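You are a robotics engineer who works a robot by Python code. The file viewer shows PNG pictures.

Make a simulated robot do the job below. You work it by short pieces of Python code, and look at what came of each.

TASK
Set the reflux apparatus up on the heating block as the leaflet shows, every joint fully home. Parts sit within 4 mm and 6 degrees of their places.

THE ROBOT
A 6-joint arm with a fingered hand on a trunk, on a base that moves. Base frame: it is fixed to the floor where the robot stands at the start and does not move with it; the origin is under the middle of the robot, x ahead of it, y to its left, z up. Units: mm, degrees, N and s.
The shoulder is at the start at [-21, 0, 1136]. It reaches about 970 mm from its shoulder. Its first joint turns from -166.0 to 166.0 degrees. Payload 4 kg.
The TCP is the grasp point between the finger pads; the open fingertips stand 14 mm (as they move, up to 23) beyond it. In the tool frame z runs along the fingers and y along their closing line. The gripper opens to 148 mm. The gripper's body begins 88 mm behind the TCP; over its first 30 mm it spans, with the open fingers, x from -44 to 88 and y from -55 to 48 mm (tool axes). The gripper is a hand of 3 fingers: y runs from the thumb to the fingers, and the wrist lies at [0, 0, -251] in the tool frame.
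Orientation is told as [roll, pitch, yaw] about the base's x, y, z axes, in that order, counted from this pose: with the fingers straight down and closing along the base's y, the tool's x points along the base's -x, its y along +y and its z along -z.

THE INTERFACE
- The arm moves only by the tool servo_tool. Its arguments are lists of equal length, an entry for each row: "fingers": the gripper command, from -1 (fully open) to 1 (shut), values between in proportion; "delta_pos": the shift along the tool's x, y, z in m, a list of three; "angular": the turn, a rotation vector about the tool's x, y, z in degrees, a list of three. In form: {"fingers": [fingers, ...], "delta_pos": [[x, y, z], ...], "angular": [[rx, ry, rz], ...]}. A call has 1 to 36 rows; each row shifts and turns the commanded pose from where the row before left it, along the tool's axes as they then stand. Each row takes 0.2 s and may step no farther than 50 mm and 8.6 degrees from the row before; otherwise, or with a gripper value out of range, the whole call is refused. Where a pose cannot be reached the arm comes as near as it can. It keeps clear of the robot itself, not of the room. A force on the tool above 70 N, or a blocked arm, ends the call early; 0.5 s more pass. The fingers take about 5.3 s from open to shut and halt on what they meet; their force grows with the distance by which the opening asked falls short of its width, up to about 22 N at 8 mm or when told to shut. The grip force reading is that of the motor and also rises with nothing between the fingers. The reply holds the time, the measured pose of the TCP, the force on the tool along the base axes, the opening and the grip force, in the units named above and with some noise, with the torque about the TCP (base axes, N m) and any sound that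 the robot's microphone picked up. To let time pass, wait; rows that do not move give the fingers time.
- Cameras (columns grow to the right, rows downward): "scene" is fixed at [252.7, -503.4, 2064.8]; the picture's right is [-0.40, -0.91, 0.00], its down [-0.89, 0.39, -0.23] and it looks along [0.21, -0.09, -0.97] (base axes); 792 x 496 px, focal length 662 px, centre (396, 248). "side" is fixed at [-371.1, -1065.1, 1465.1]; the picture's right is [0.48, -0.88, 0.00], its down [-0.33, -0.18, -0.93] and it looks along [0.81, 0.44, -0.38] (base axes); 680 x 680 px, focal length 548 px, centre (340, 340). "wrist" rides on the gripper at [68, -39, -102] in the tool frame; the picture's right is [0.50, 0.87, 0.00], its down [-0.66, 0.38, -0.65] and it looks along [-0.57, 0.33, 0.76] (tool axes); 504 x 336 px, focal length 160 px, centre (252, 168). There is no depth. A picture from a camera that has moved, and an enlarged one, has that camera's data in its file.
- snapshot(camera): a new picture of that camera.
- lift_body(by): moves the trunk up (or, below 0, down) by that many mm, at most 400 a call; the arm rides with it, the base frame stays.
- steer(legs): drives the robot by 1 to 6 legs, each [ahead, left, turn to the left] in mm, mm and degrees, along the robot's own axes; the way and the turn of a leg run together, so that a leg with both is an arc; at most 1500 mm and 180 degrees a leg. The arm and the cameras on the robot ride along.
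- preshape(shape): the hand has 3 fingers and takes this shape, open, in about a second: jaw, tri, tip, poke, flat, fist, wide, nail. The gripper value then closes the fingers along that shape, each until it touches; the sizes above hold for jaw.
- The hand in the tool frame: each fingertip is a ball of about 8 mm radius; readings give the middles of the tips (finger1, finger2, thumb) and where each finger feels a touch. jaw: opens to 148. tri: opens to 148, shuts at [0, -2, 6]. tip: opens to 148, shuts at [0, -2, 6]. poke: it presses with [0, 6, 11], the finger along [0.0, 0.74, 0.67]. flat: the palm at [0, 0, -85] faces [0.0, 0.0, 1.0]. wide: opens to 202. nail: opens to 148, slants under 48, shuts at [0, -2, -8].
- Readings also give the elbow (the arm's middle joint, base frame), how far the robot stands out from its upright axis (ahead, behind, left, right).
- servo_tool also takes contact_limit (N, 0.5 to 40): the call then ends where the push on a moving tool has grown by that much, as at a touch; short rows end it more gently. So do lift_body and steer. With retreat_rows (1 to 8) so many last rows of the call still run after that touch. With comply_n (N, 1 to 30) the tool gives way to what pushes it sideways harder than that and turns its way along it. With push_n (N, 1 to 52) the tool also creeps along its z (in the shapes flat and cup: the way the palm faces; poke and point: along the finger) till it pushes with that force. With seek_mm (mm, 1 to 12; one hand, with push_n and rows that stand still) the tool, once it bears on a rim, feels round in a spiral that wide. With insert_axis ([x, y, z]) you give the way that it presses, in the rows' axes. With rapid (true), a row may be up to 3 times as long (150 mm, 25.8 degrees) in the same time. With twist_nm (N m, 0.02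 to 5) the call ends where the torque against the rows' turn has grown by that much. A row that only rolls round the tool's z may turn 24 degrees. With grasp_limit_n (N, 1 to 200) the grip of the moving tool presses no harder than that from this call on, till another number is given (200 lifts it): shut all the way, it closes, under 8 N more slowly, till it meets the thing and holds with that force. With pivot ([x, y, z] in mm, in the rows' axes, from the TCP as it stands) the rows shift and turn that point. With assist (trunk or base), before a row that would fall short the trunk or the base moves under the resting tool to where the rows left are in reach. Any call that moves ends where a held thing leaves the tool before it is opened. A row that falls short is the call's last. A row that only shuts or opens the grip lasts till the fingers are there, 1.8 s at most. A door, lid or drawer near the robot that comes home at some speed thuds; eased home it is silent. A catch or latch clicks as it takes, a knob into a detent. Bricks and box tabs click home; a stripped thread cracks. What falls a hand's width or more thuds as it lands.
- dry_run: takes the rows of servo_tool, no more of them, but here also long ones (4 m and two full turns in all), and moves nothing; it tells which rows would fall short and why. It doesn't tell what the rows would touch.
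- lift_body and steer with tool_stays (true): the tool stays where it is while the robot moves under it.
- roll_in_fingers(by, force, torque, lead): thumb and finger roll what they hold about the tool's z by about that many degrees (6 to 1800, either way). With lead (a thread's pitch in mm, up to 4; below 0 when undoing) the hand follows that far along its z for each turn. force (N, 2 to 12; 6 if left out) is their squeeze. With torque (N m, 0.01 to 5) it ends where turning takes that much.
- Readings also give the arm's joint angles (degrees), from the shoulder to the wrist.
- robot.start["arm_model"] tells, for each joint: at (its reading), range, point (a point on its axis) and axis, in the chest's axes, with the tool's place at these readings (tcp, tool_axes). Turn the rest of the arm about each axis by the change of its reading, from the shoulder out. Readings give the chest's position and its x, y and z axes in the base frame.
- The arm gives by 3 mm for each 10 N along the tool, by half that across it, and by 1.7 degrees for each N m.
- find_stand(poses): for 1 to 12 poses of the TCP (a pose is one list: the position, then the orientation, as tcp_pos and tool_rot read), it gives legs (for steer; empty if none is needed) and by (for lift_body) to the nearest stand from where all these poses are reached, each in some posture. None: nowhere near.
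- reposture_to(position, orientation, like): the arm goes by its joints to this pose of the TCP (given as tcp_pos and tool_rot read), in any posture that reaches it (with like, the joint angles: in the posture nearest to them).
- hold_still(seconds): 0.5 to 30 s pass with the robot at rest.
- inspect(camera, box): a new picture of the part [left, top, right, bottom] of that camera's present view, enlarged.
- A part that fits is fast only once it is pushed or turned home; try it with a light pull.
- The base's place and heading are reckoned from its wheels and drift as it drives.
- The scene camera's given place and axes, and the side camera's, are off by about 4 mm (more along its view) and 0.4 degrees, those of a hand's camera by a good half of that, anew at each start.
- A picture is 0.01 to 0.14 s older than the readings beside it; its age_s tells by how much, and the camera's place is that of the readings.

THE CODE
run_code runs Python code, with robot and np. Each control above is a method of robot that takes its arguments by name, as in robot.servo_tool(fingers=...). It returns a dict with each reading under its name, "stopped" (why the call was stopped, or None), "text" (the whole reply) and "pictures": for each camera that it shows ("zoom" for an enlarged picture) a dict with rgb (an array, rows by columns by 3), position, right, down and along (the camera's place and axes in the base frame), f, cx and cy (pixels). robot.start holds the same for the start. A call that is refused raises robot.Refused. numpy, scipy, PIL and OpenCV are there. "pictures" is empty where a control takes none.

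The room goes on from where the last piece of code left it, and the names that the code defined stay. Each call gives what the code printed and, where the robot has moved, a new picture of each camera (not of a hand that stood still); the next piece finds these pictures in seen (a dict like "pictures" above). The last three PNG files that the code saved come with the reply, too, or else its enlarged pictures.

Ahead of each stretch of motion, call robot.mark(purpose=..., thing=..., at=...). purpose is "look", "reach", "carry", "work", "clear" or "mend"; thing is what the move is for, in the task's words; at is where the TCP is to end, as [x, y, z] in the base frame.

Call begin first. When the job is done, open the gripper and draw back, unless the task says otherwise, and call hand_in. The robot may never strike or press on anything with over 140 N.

Request:
begin()

```text
The code runs in /workdir/runs/start0.
time_s: 0.0
tcp_pos: [113.7, -326.2, 1149.3]
tool_rot: [0.0, 0.0, 0.0]
ft_force: [0.3, 0.5, 0.3]
wrist_torque: [0.03, -0.04, -0.02]
grip_width: 147.7
finger_force: 0.1
shape: jaw
fingertips: [[71.0, 40.8, 5.4], [-71.9, 41.5, 5.9], [0.6, -82.2, 6.3]]
joint angles: [72.8, -4.5, 0.0, 117.2, 7.3, 65.5, -165.8]
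elbow: [25.4, -10.1, 1509.4]
trunk travel left (down, up): [-284.0, 33.0]
robot x, y, heading: [-2.4, -2.5, -0.1]
stands out: [260.0, 270.0, 358.0, 417.0]
chest position: [-50.3, 1.2, 1139.9]
chest axes: [[0.9926, 0.0, -0.1214], [0.0, 1.0, 0.0], [0.1214, 0.0, 0.9926]]
at 0 s; pictures: scene, wrist, side
```

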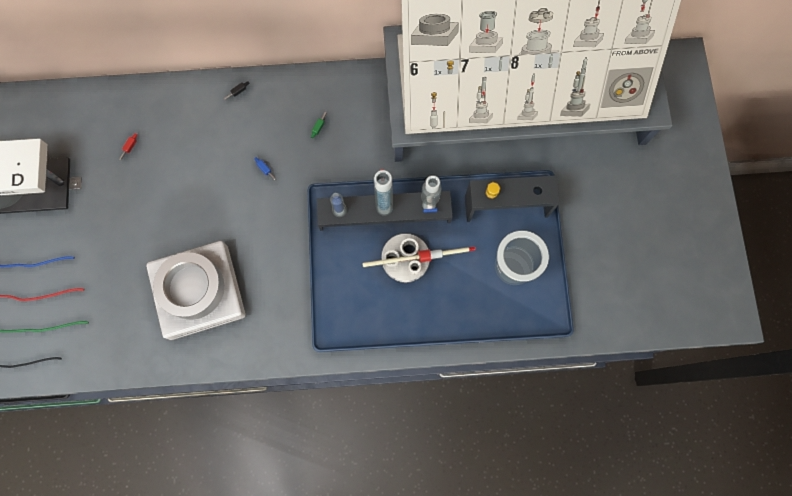

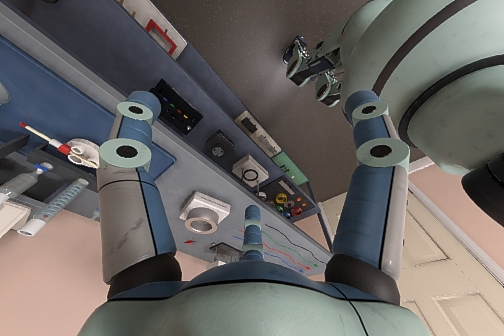

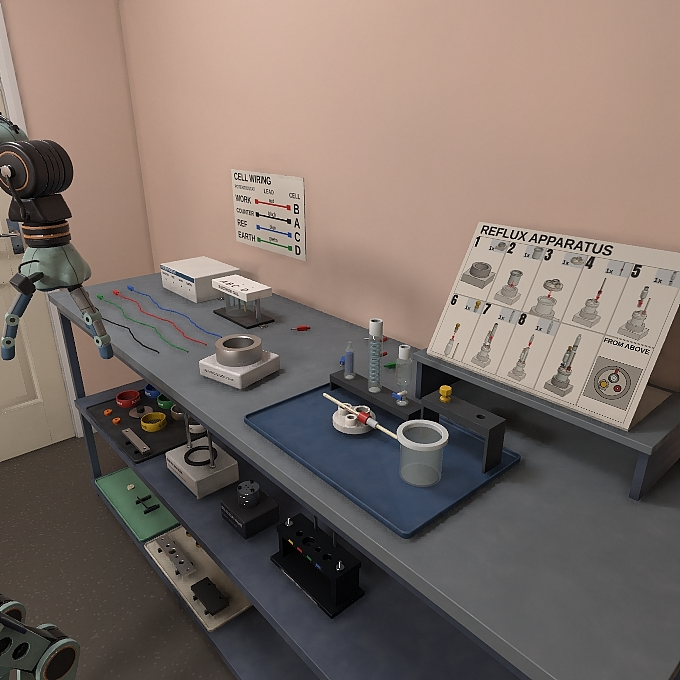

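```python
from PIL import Image
def save(p,name,scale=1):
    im=Image.fromarray(np.asarray(p['rgb']).astype('uint8'))
    if scale!=1: im=im.resize((int(im.width*scale),int(im.height*scale)),Image.LANCZOS)
    im.save(name)
def zoom(cam,box,name=None,scale=1):
    r=robot.inspect(camera=cam,box=box)
    p=r['pictures']['zoom']
    if name: save(p,name,scale)
    return p
p=zoom('side',[420,210,680,440],'a.png'); print(p['rgb'].shape,{k:v for k,v in p.items() if k!='rgb'})
p=zoom('scene',[390,0,690,150],'b.png'); print(p['rgb'].shape)
print(robot.start.keys()); print(robot.start['arm_model']); print(robot.start['text'])
```

```text
(680, 680, 3) {'position': array([ -371.1, -1065.1,  1465.1]), 'right': array([ 0.48  , -0.8773,  0.    ]), 'down': array([-0.3324, -0.1819, -0.9254]), 'along': array([ 0.8119,  0.4442, -0.3789]), 'f': 1433.6, 'cx': -209.2, 'cy': 379.2, 'age_s': 0.037}
(496, 792, 3)
dict_keys(['stopped', 'text', 'time_s', 'tcp_pos', 'tool_rot', 'ft_force', 'wrist_torque', 'grip_width', 'finger_force', 'shape', 'fingertips', 'joint angles', 'elbow', 'trunk travel left (down, up)', 'robot x, y, heading', 'stands out', 'chest position', 'chest axes', 'pictures', 'arm_model'])
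{'at': [72.79, -4.53, 0.0, 117.15, 7.33, 65.49, -165.76], 'range': [[-164.0, 164.0], [-84.0, 118.0], [0.0, 0.0], [2.0, 147.0], [-164.0, 164.0], [-115.0, 115.0], [-172.0, 172.0]], 'point': [[30.0, 0.0, -167.5], [30.0, 0.0, 0.0], [27.4, 8.5, 112.0], [32.5, -7.9, 376.2], [67.0, -119.4, 368.8], [131.2, -326.6, 278.4], [139.7, -326.6, 208.9]], 'axis': [[0.0, 0.0, -1.0], [0.9552, 0.2959, 0.0], [0.0, 0.0, 0.0], [0.9552, 0.2959, 0.0], [0.2732, -0.8817, -0.3846], [0.9619, 0.2467, 0.1177], [0.1214, 0.0001, -0.9926]], 'slides': [False, False, False, False, False, False, False], 'tcp': [161.6, -326.6, 29.6], 'tool_axes': [[-0.9926, -0.0006, -0.1214], [-0.0006, 1.0, 0.0], [0.1214, 0.0001, -0.9926]]}
time_s: 0.0
tcp_pos: [113.7, -326.2, 1149.3]
tool_rot: [0.0, 0.0, 0.0]
ft_force: [0.3, 0.5, 0.3]
wrist_torque: [0.03, -0.04, -0.02]
grip_width: 147.7
finger_force: 0.1
shape: jaw
fingertips: [[71.0, 40.8, 5.4], [-71.9, 41.5, 5.9], [0.6, -82.2, 6.3]]
joint angles: [72.8, -4.5, 0.0, 117.2, 7.3, 65.5, -165.8]
elbow: [25.4, -10.1, 1509.4]
trunk travel left (down, up): [-284.0, 33.0]
robot x, y, heading: [-2.4, -2.5, -0.1]
stands out: [260.0, 270.0, 358.0, 417.0]
chest position: [-50.3, 1.2, 1139.9]
chest axes: [[0.9926, 0.0, -0.1214], [0.0, 1.0, 0.0], [0.1214, 0.0, 0.9926]]
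at 0 s; pictures: a.png, b.png
```

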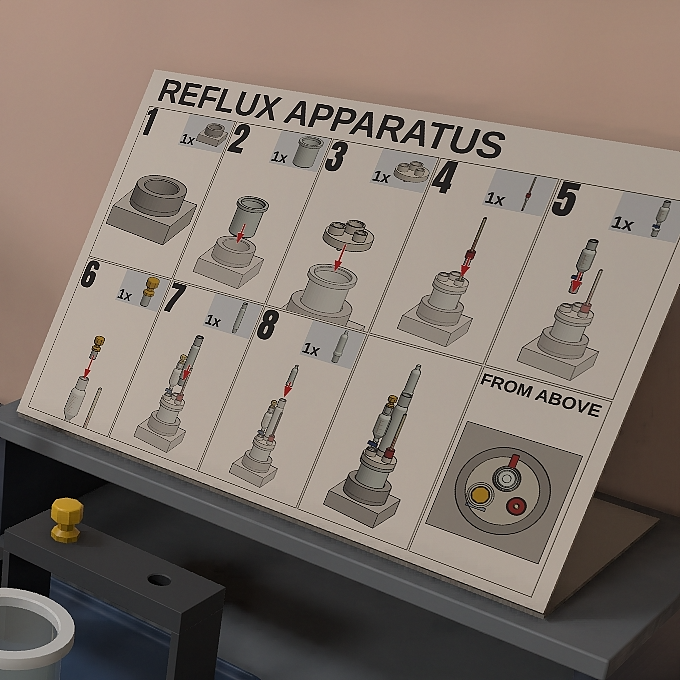

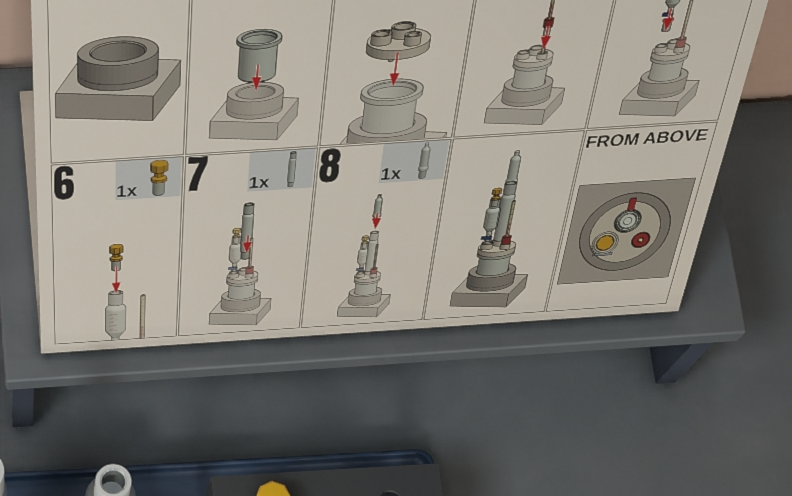

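```python
p=zoom('side',[570,330,665,425],'a.png',1.5)
p=zoom('side',[520,315,610,405],'b.png',1.5)
p=zoom('scene',[545,45,675,125],'c.png',1.5)
```

```text
at 0 s; pictures: a.png, b.png, c.png
```

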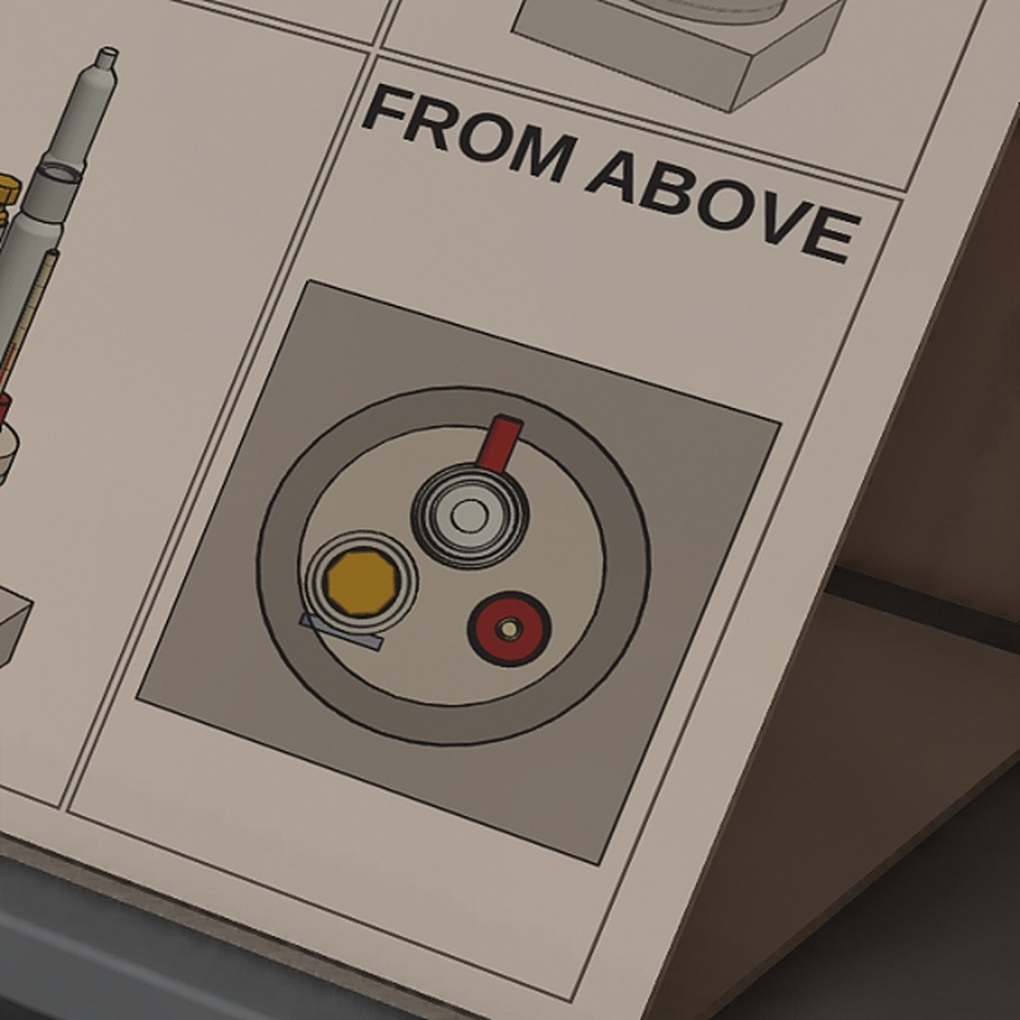

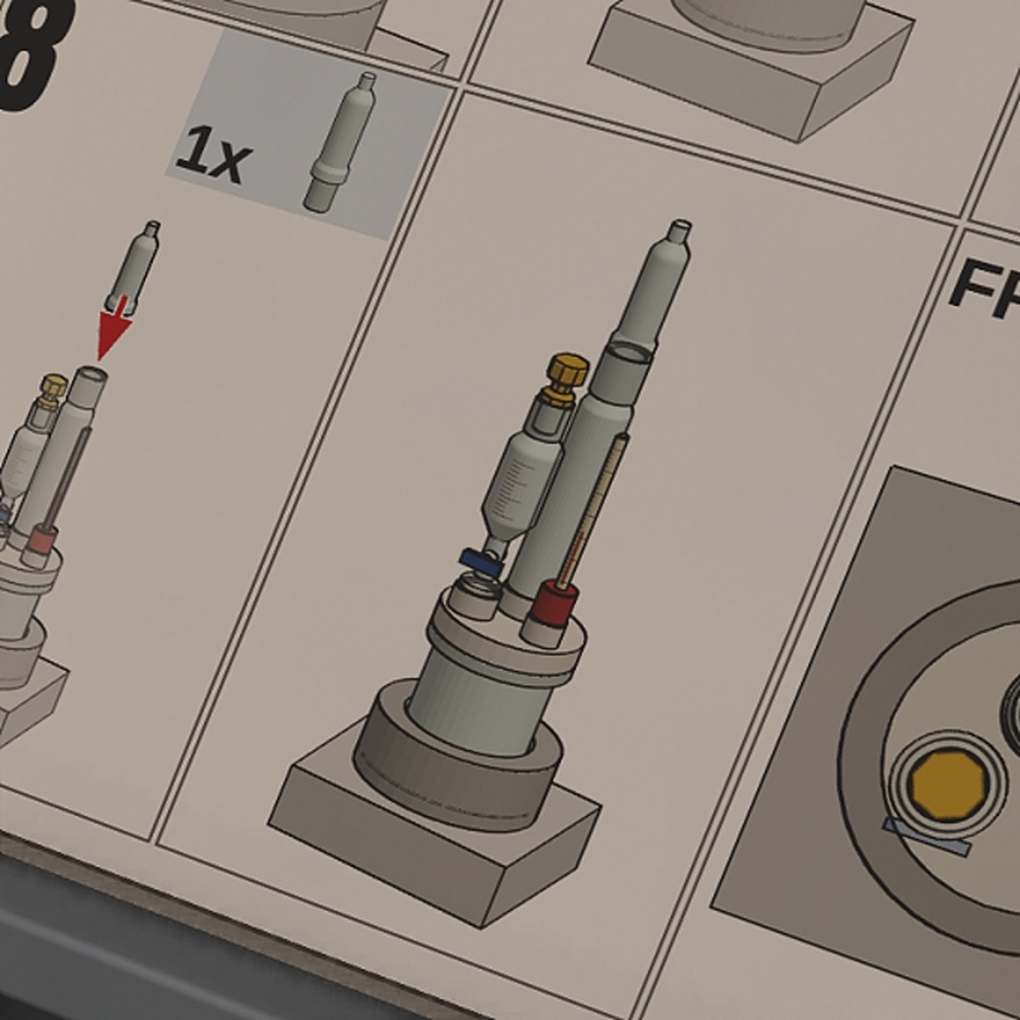

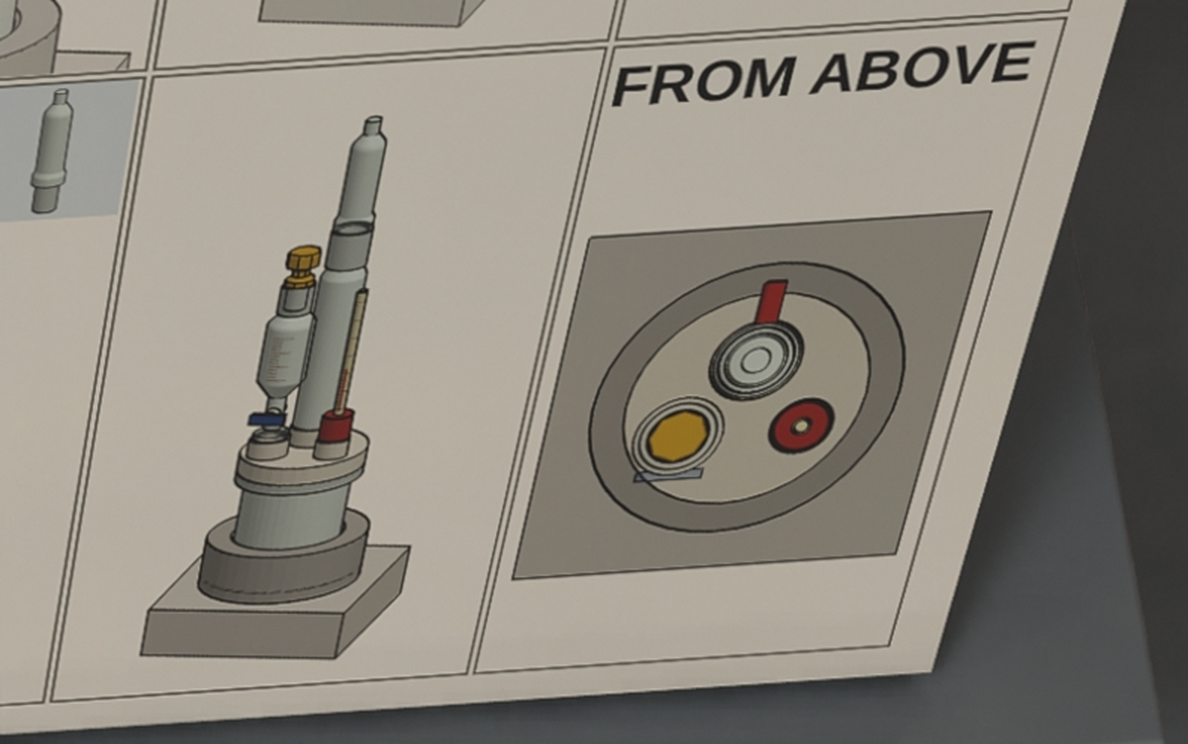

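```python
p=zoom('side',[455,230,555,330],'a.png',1.5)
p=zoom('side',[520,245,620,345],'b.png',1.5)
p=zoom('side',[580,255,680,355],'c.png',1.5)
```

```text
at 0 s; pictures: a.png, b.png, c.png
```

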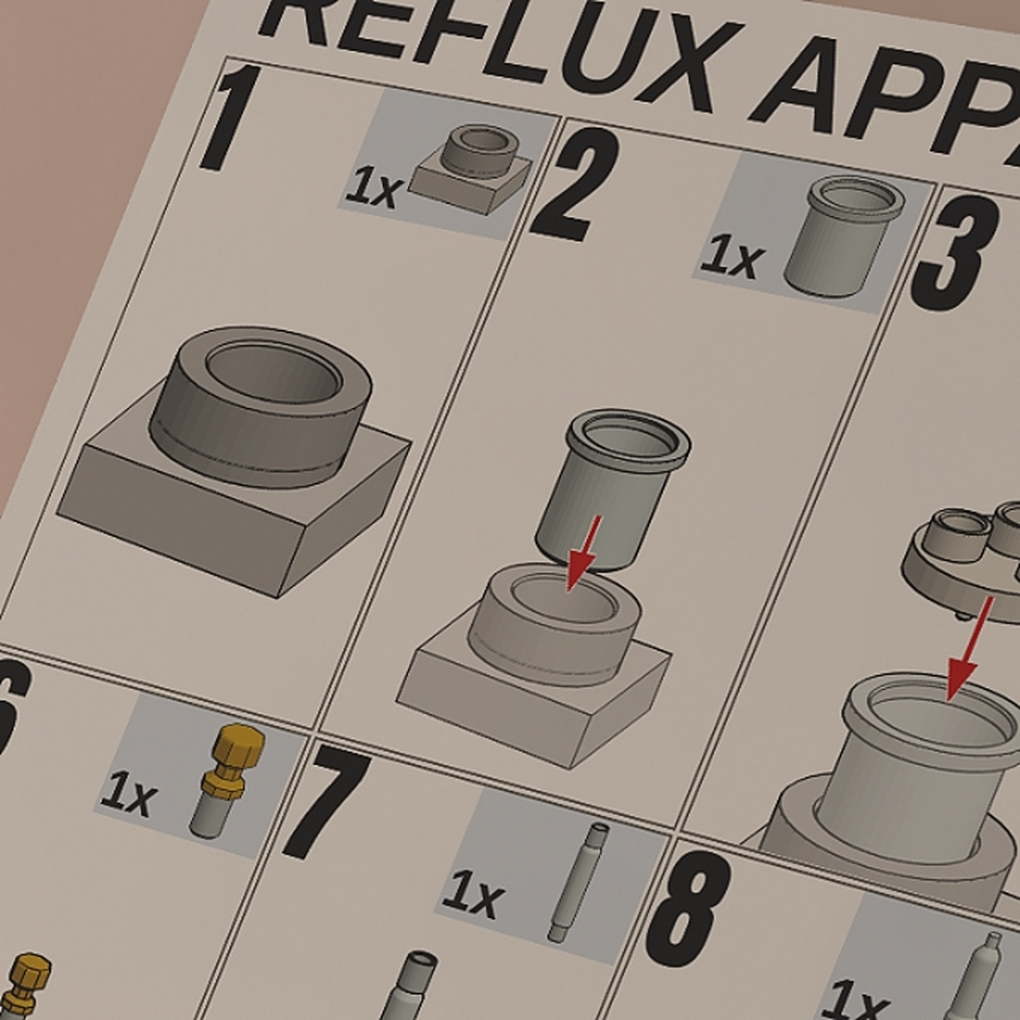

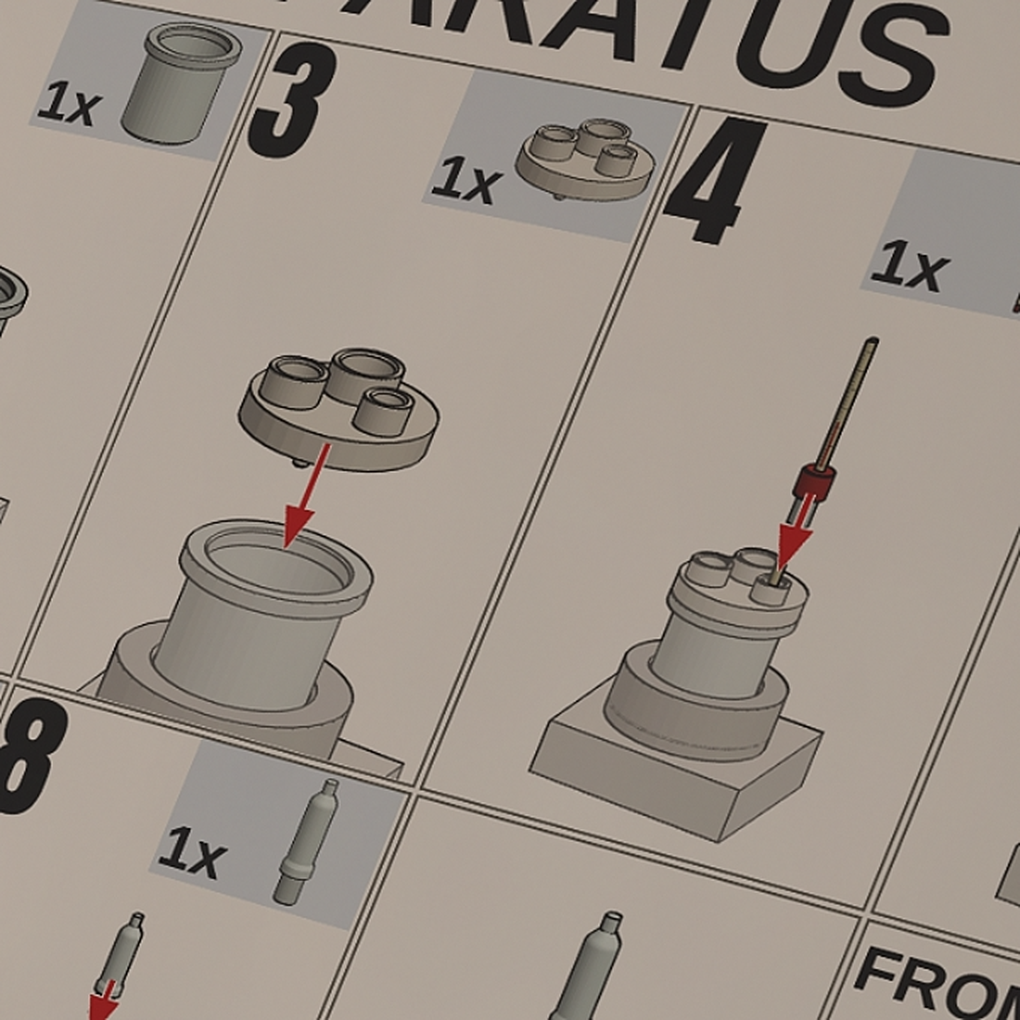

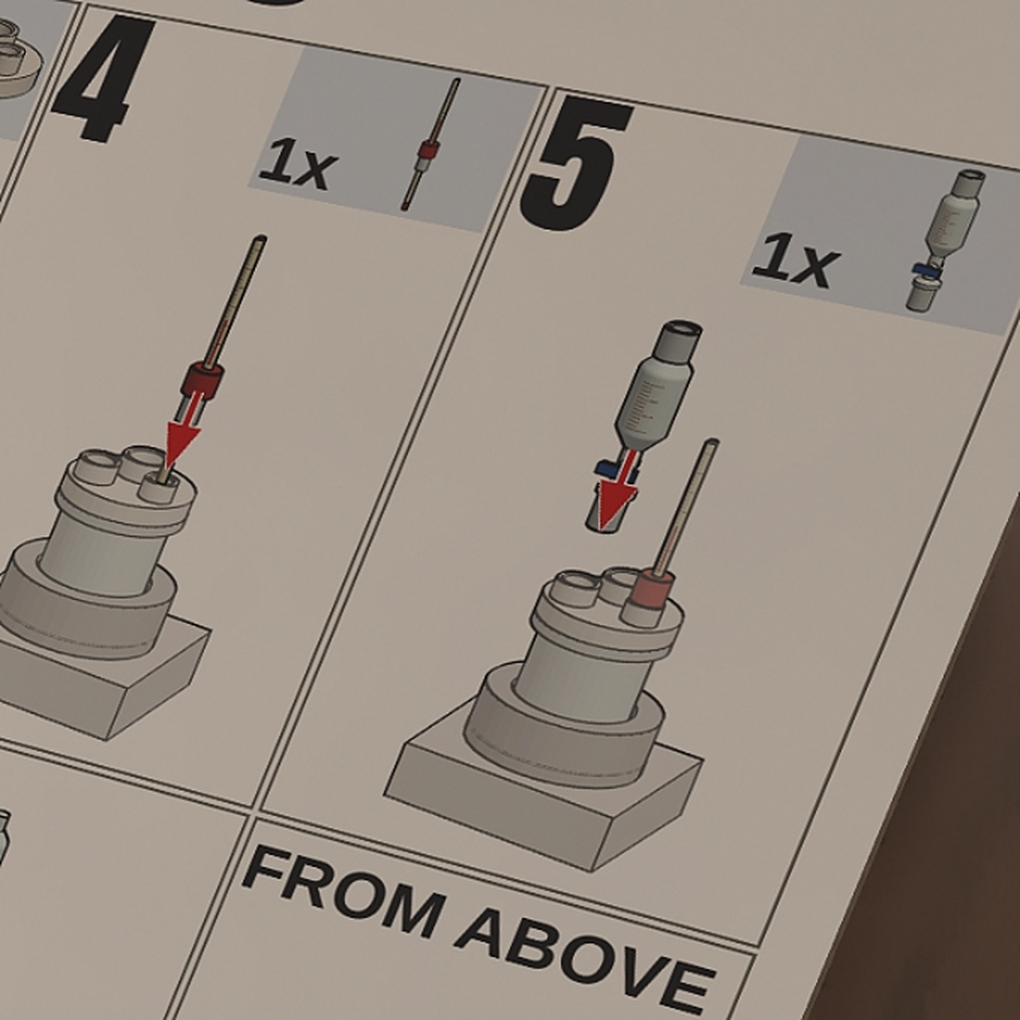

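```python
p=zoom('side',[310,300,510,500],'a.png',1.5)
p=zoom('scene',[310,155,570,315],'b.png',1.5)
p=zoom('scene',[110,230,290,345],'c.png',1.5)
```

```text
at 0 s; pictures: a.png, b.png, c.png
```

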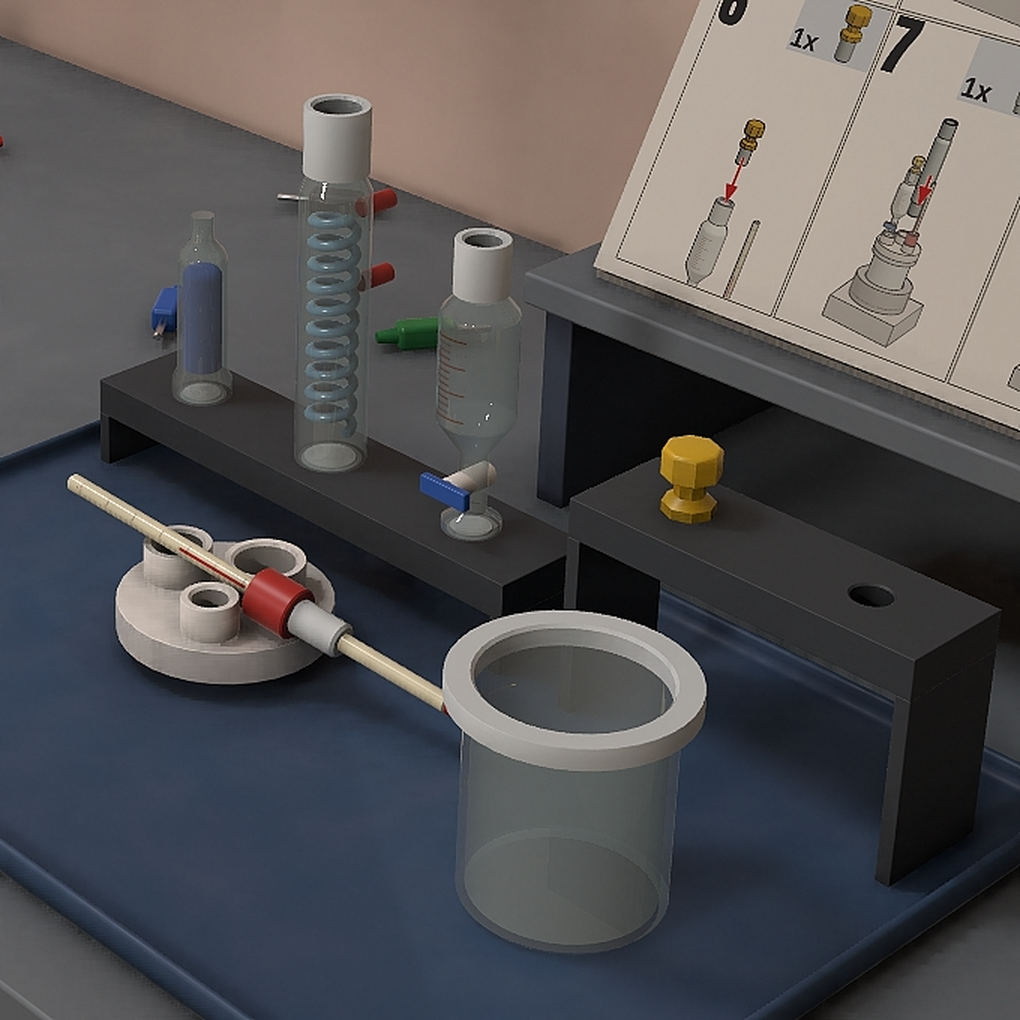

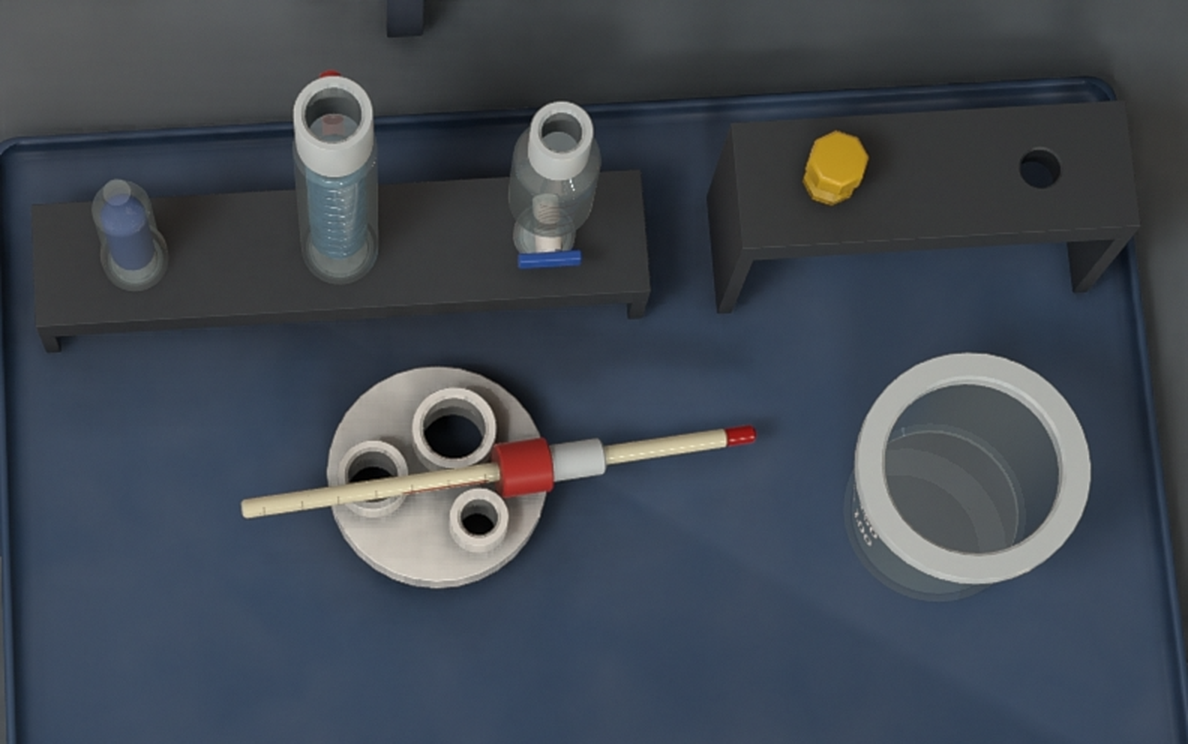

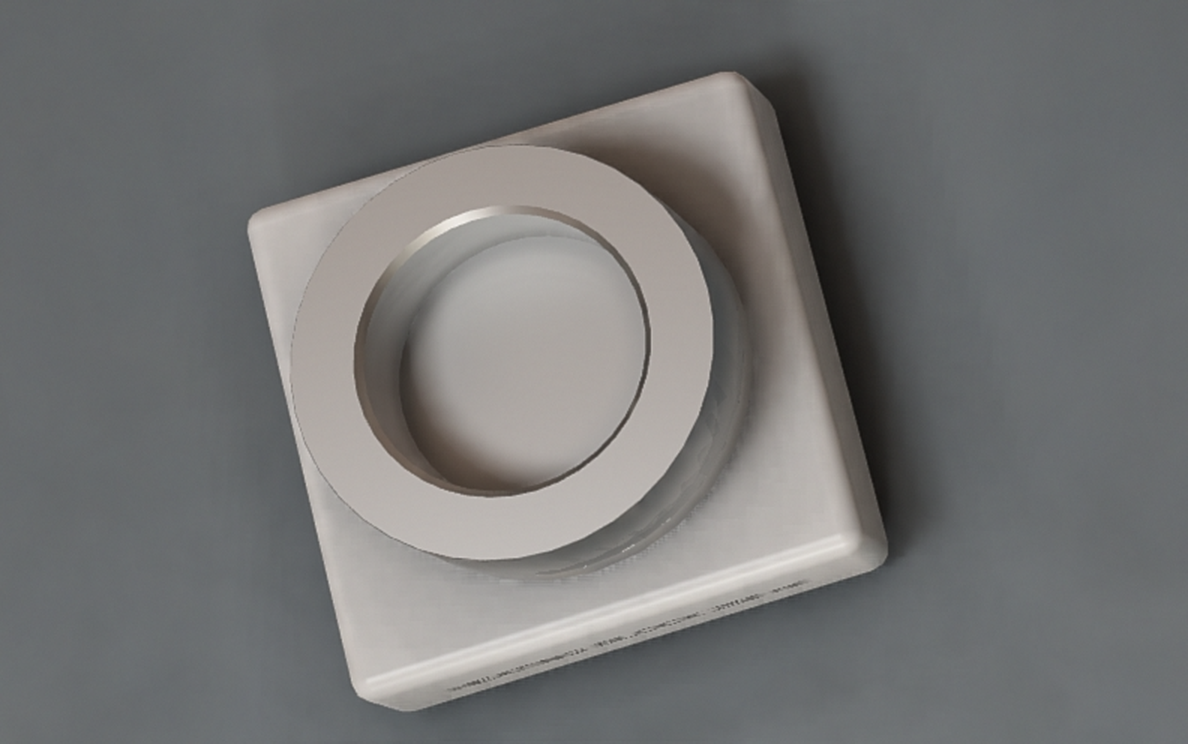

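```python
Z={}
Z['s_lid']=zoom('side',[315,375,415,475],'a.png',1.5)
Z['t_lid']=zoom('scene',[352,215,484,298],'b.png',1.5)
Z['s_blk']=zoom('side',[190,310,290,410],'c.png',1.5)
for k,p in Z.items(): print(k,{k:v for k,v in p.items() if k!='rgb'})
```

```text
s_lid {'position': array([ -371.1, -1065.1,  1465.1]), 'right': array([ 0.48  , -0.8773,  0.    ]), 'down': array([-0.3324, -0.1819, -0.9254]), 'along': array([ 0.8119,  0.4442, -0.3789]), 'f': 3727.4, 'cx': 170.0, 'cy': -238.0, 'age_s': 0.037}
t_lid {'position': array([ 252.7, -503.4, 2064.8]), 'right': array([-0.4046, -0.9145,  0.    ]), 'down': array([-0.8892,  0.3934, -0.2335]), 'along': array([ 0.2135, -0.0945, -0.9724]), 'f': 3953.6, 'cx': 264.5, 'cy': 197.2, 'age_s': 0.014}
s_blk {'position': array([ -371.1, -1065.1,  1465.1]), 'right': array([ 0.48  , -0.8773,  0.    ]), 'down': array([-0.3324, -0.1819, -0.9254]), 'along': array([ 0.8119,  0.4442, -0.3789]), 'f': 3727.4, 'cx': 1020.0, 'cy': 204.0, 'age_s': 0.037}
at 0 s; pictures: a.png, b.png, c.png
```

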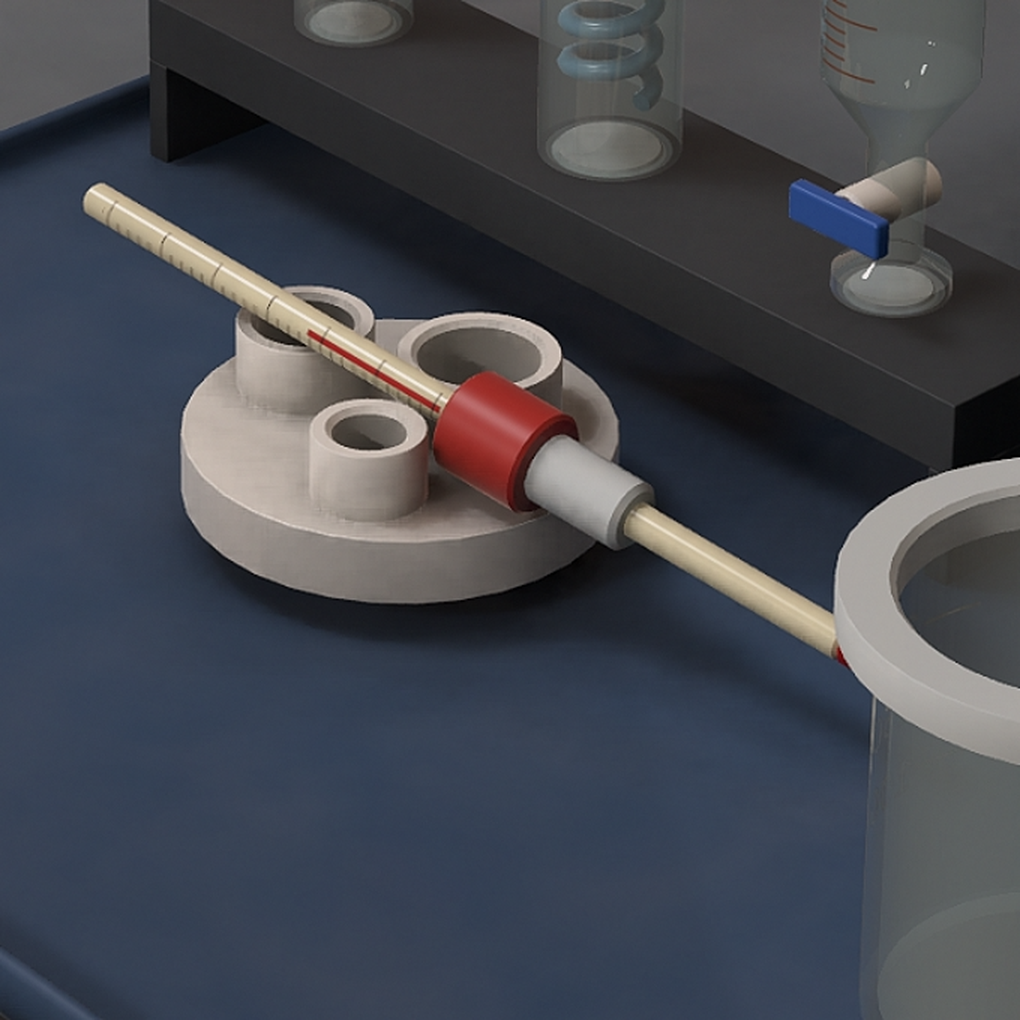

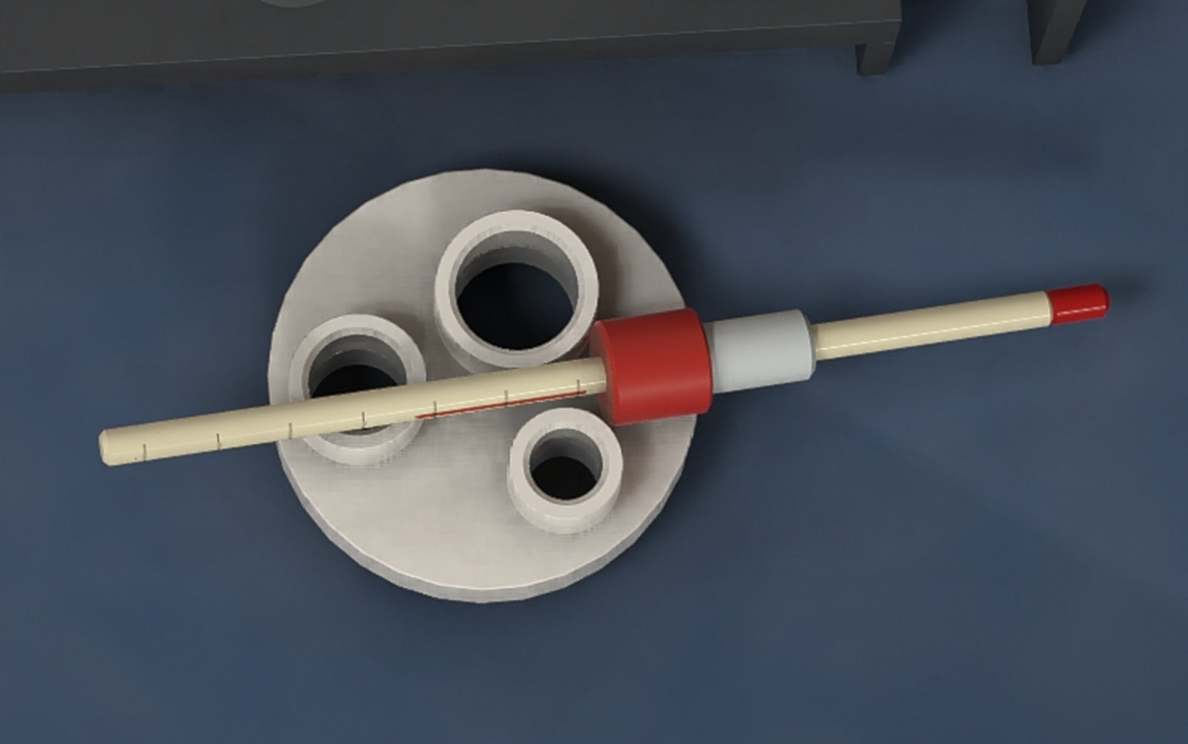

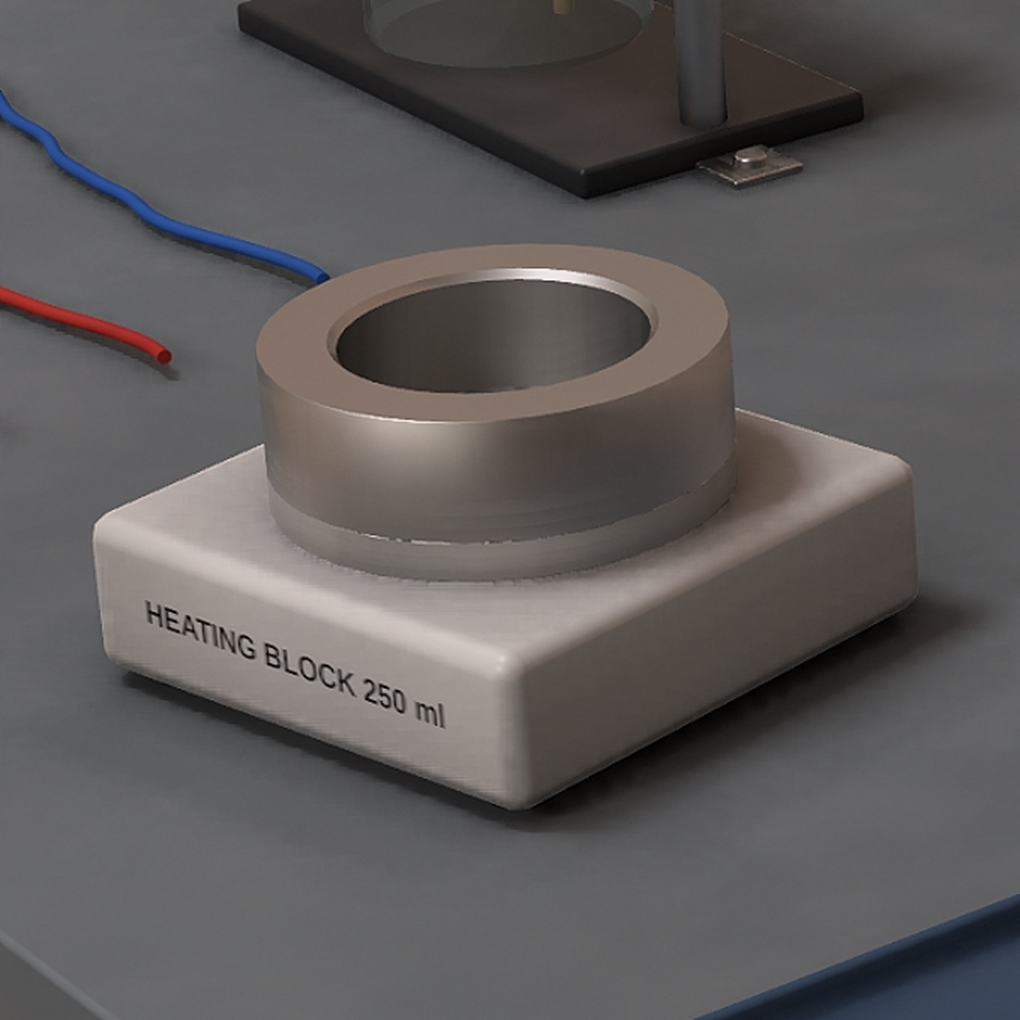

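```python
p=zoom('side',[525,270,580,325],'a.png',1.5)
p=zoom('side',[425,285,535,395],'b.png',1.5)
p=zoom('scene',[500,0,590,56],'c.png',1.5)
```

```text
at 0 s; pictures: a.png, b.png, c.png
```

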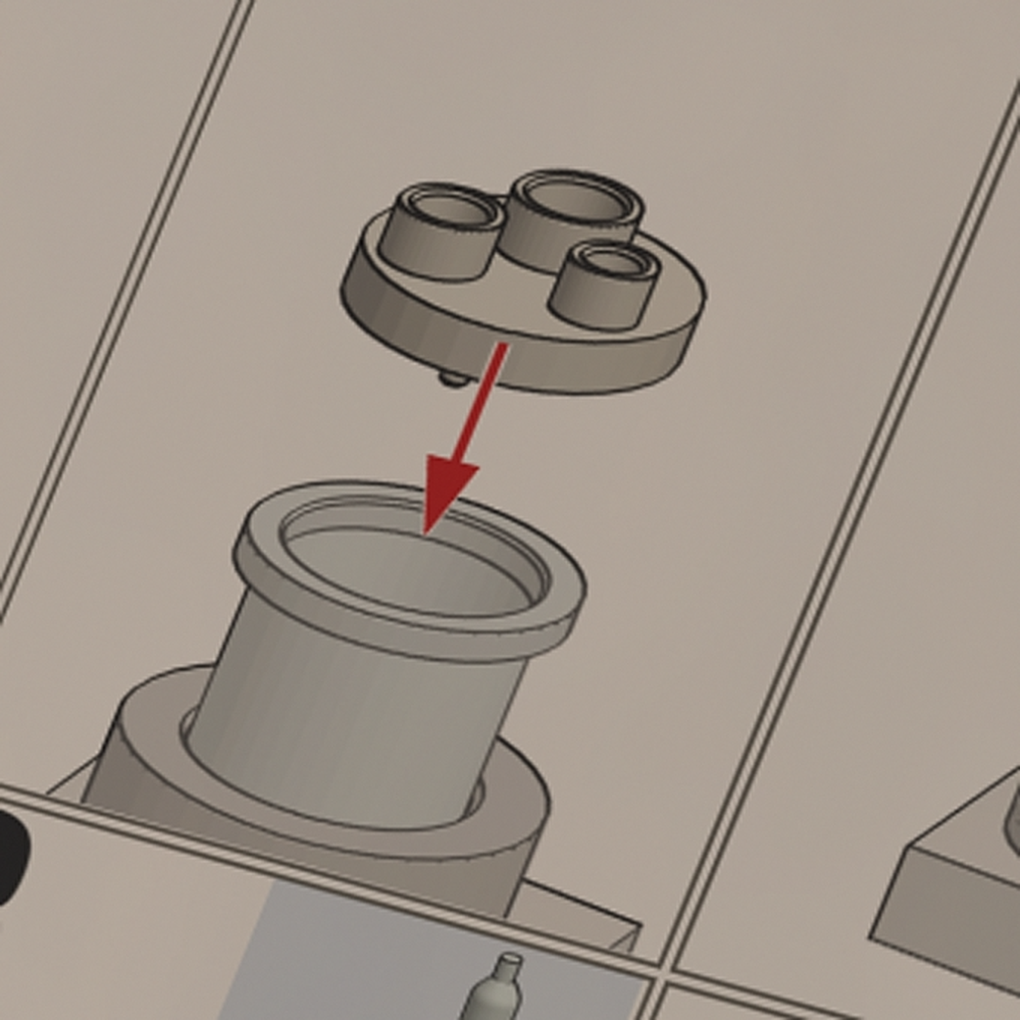

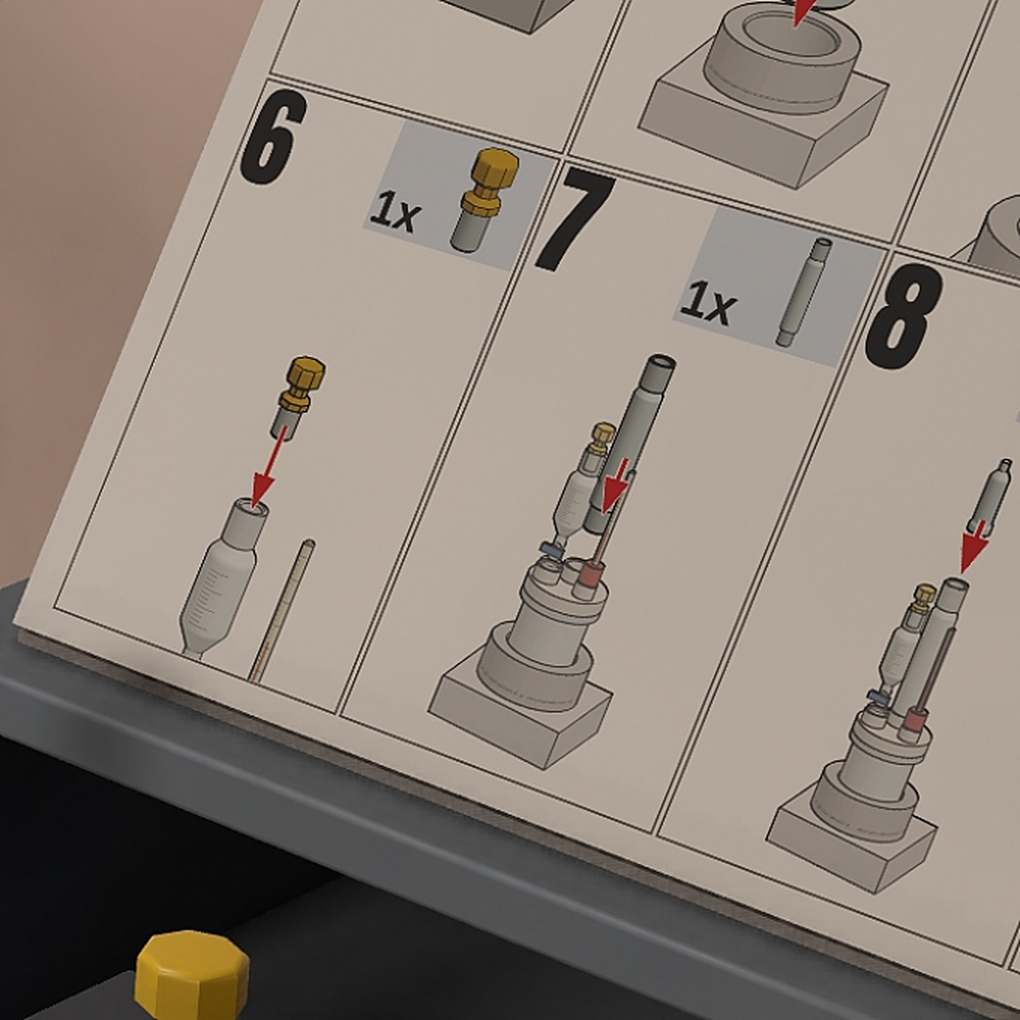

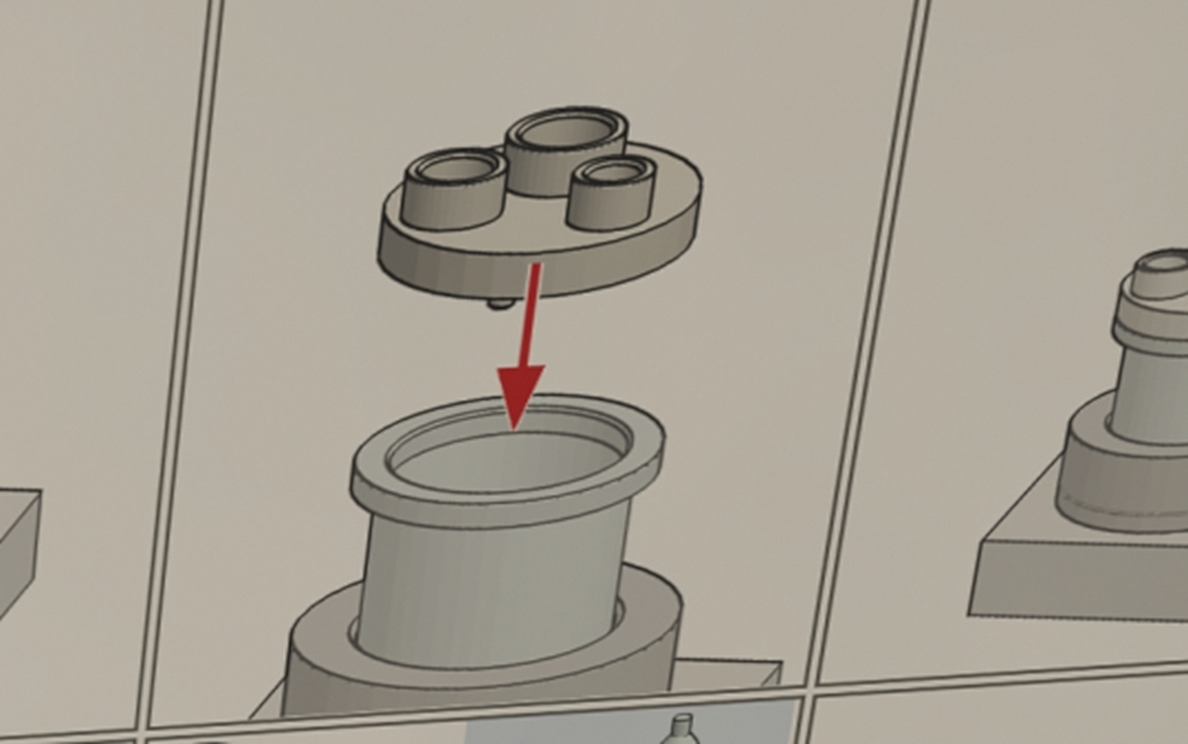

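```python
import cv2
from scipy.spatial.transform import Rotation as Rot
from scipy.optimize import least_squares
np.set_printoptions(precision=2,suppress=True,linewidth=160)
A=lambda *a: np.array(a,float)
def ray(p,u,v):
    d=np.array(p['along'])+np.array(p['right'])*(u-p['cx'])/p['f']+np.array(p['down'])*(v-p['cy'])/p['f']
    return np.array(p['position'],float),d/np.linalg.norm(d)
def proj(p,X):
    d=np.asarray(X,float)-np.array(p['position']); z=d@np.array(p['along'])
    return np.stack([p['cx']+p['f']*(d@np.array(p['right']))/z,p['cy']+p['f']*(d@np.array(p['down']))/z],-1)
def tri(*rs):
    M=np.zeros((3,3));b=np.zeros(3)
    for o,d in rs:
        P=np.eye(3)-np.outer(d,d);M+=P;b+=P@o
    X=np.linalg.solve(M,b)
    return X,[round(float(np.linalg.norm(np.cross(X-o,d))),2) for o,d in rs]
def onz(p,u,v,z):
    o,d=ray(p,u,v);return o+d*(z-o[2])/d[2]
Z['t_blk']=zoom('scene',[115,235,283,340]);
Z['t_rack']=zoom('scene',[315,160,447,243],'a.png',1.5)
Z['t_rack2']=zoom('scene',[445,155,577,238],'b.png',1.5)
Z['t_ves']=zoom('scene',[455,215,587,298],'c.png',1.5)
```

```text
at 0 s; pictures: a.png, b.png, c.png
```

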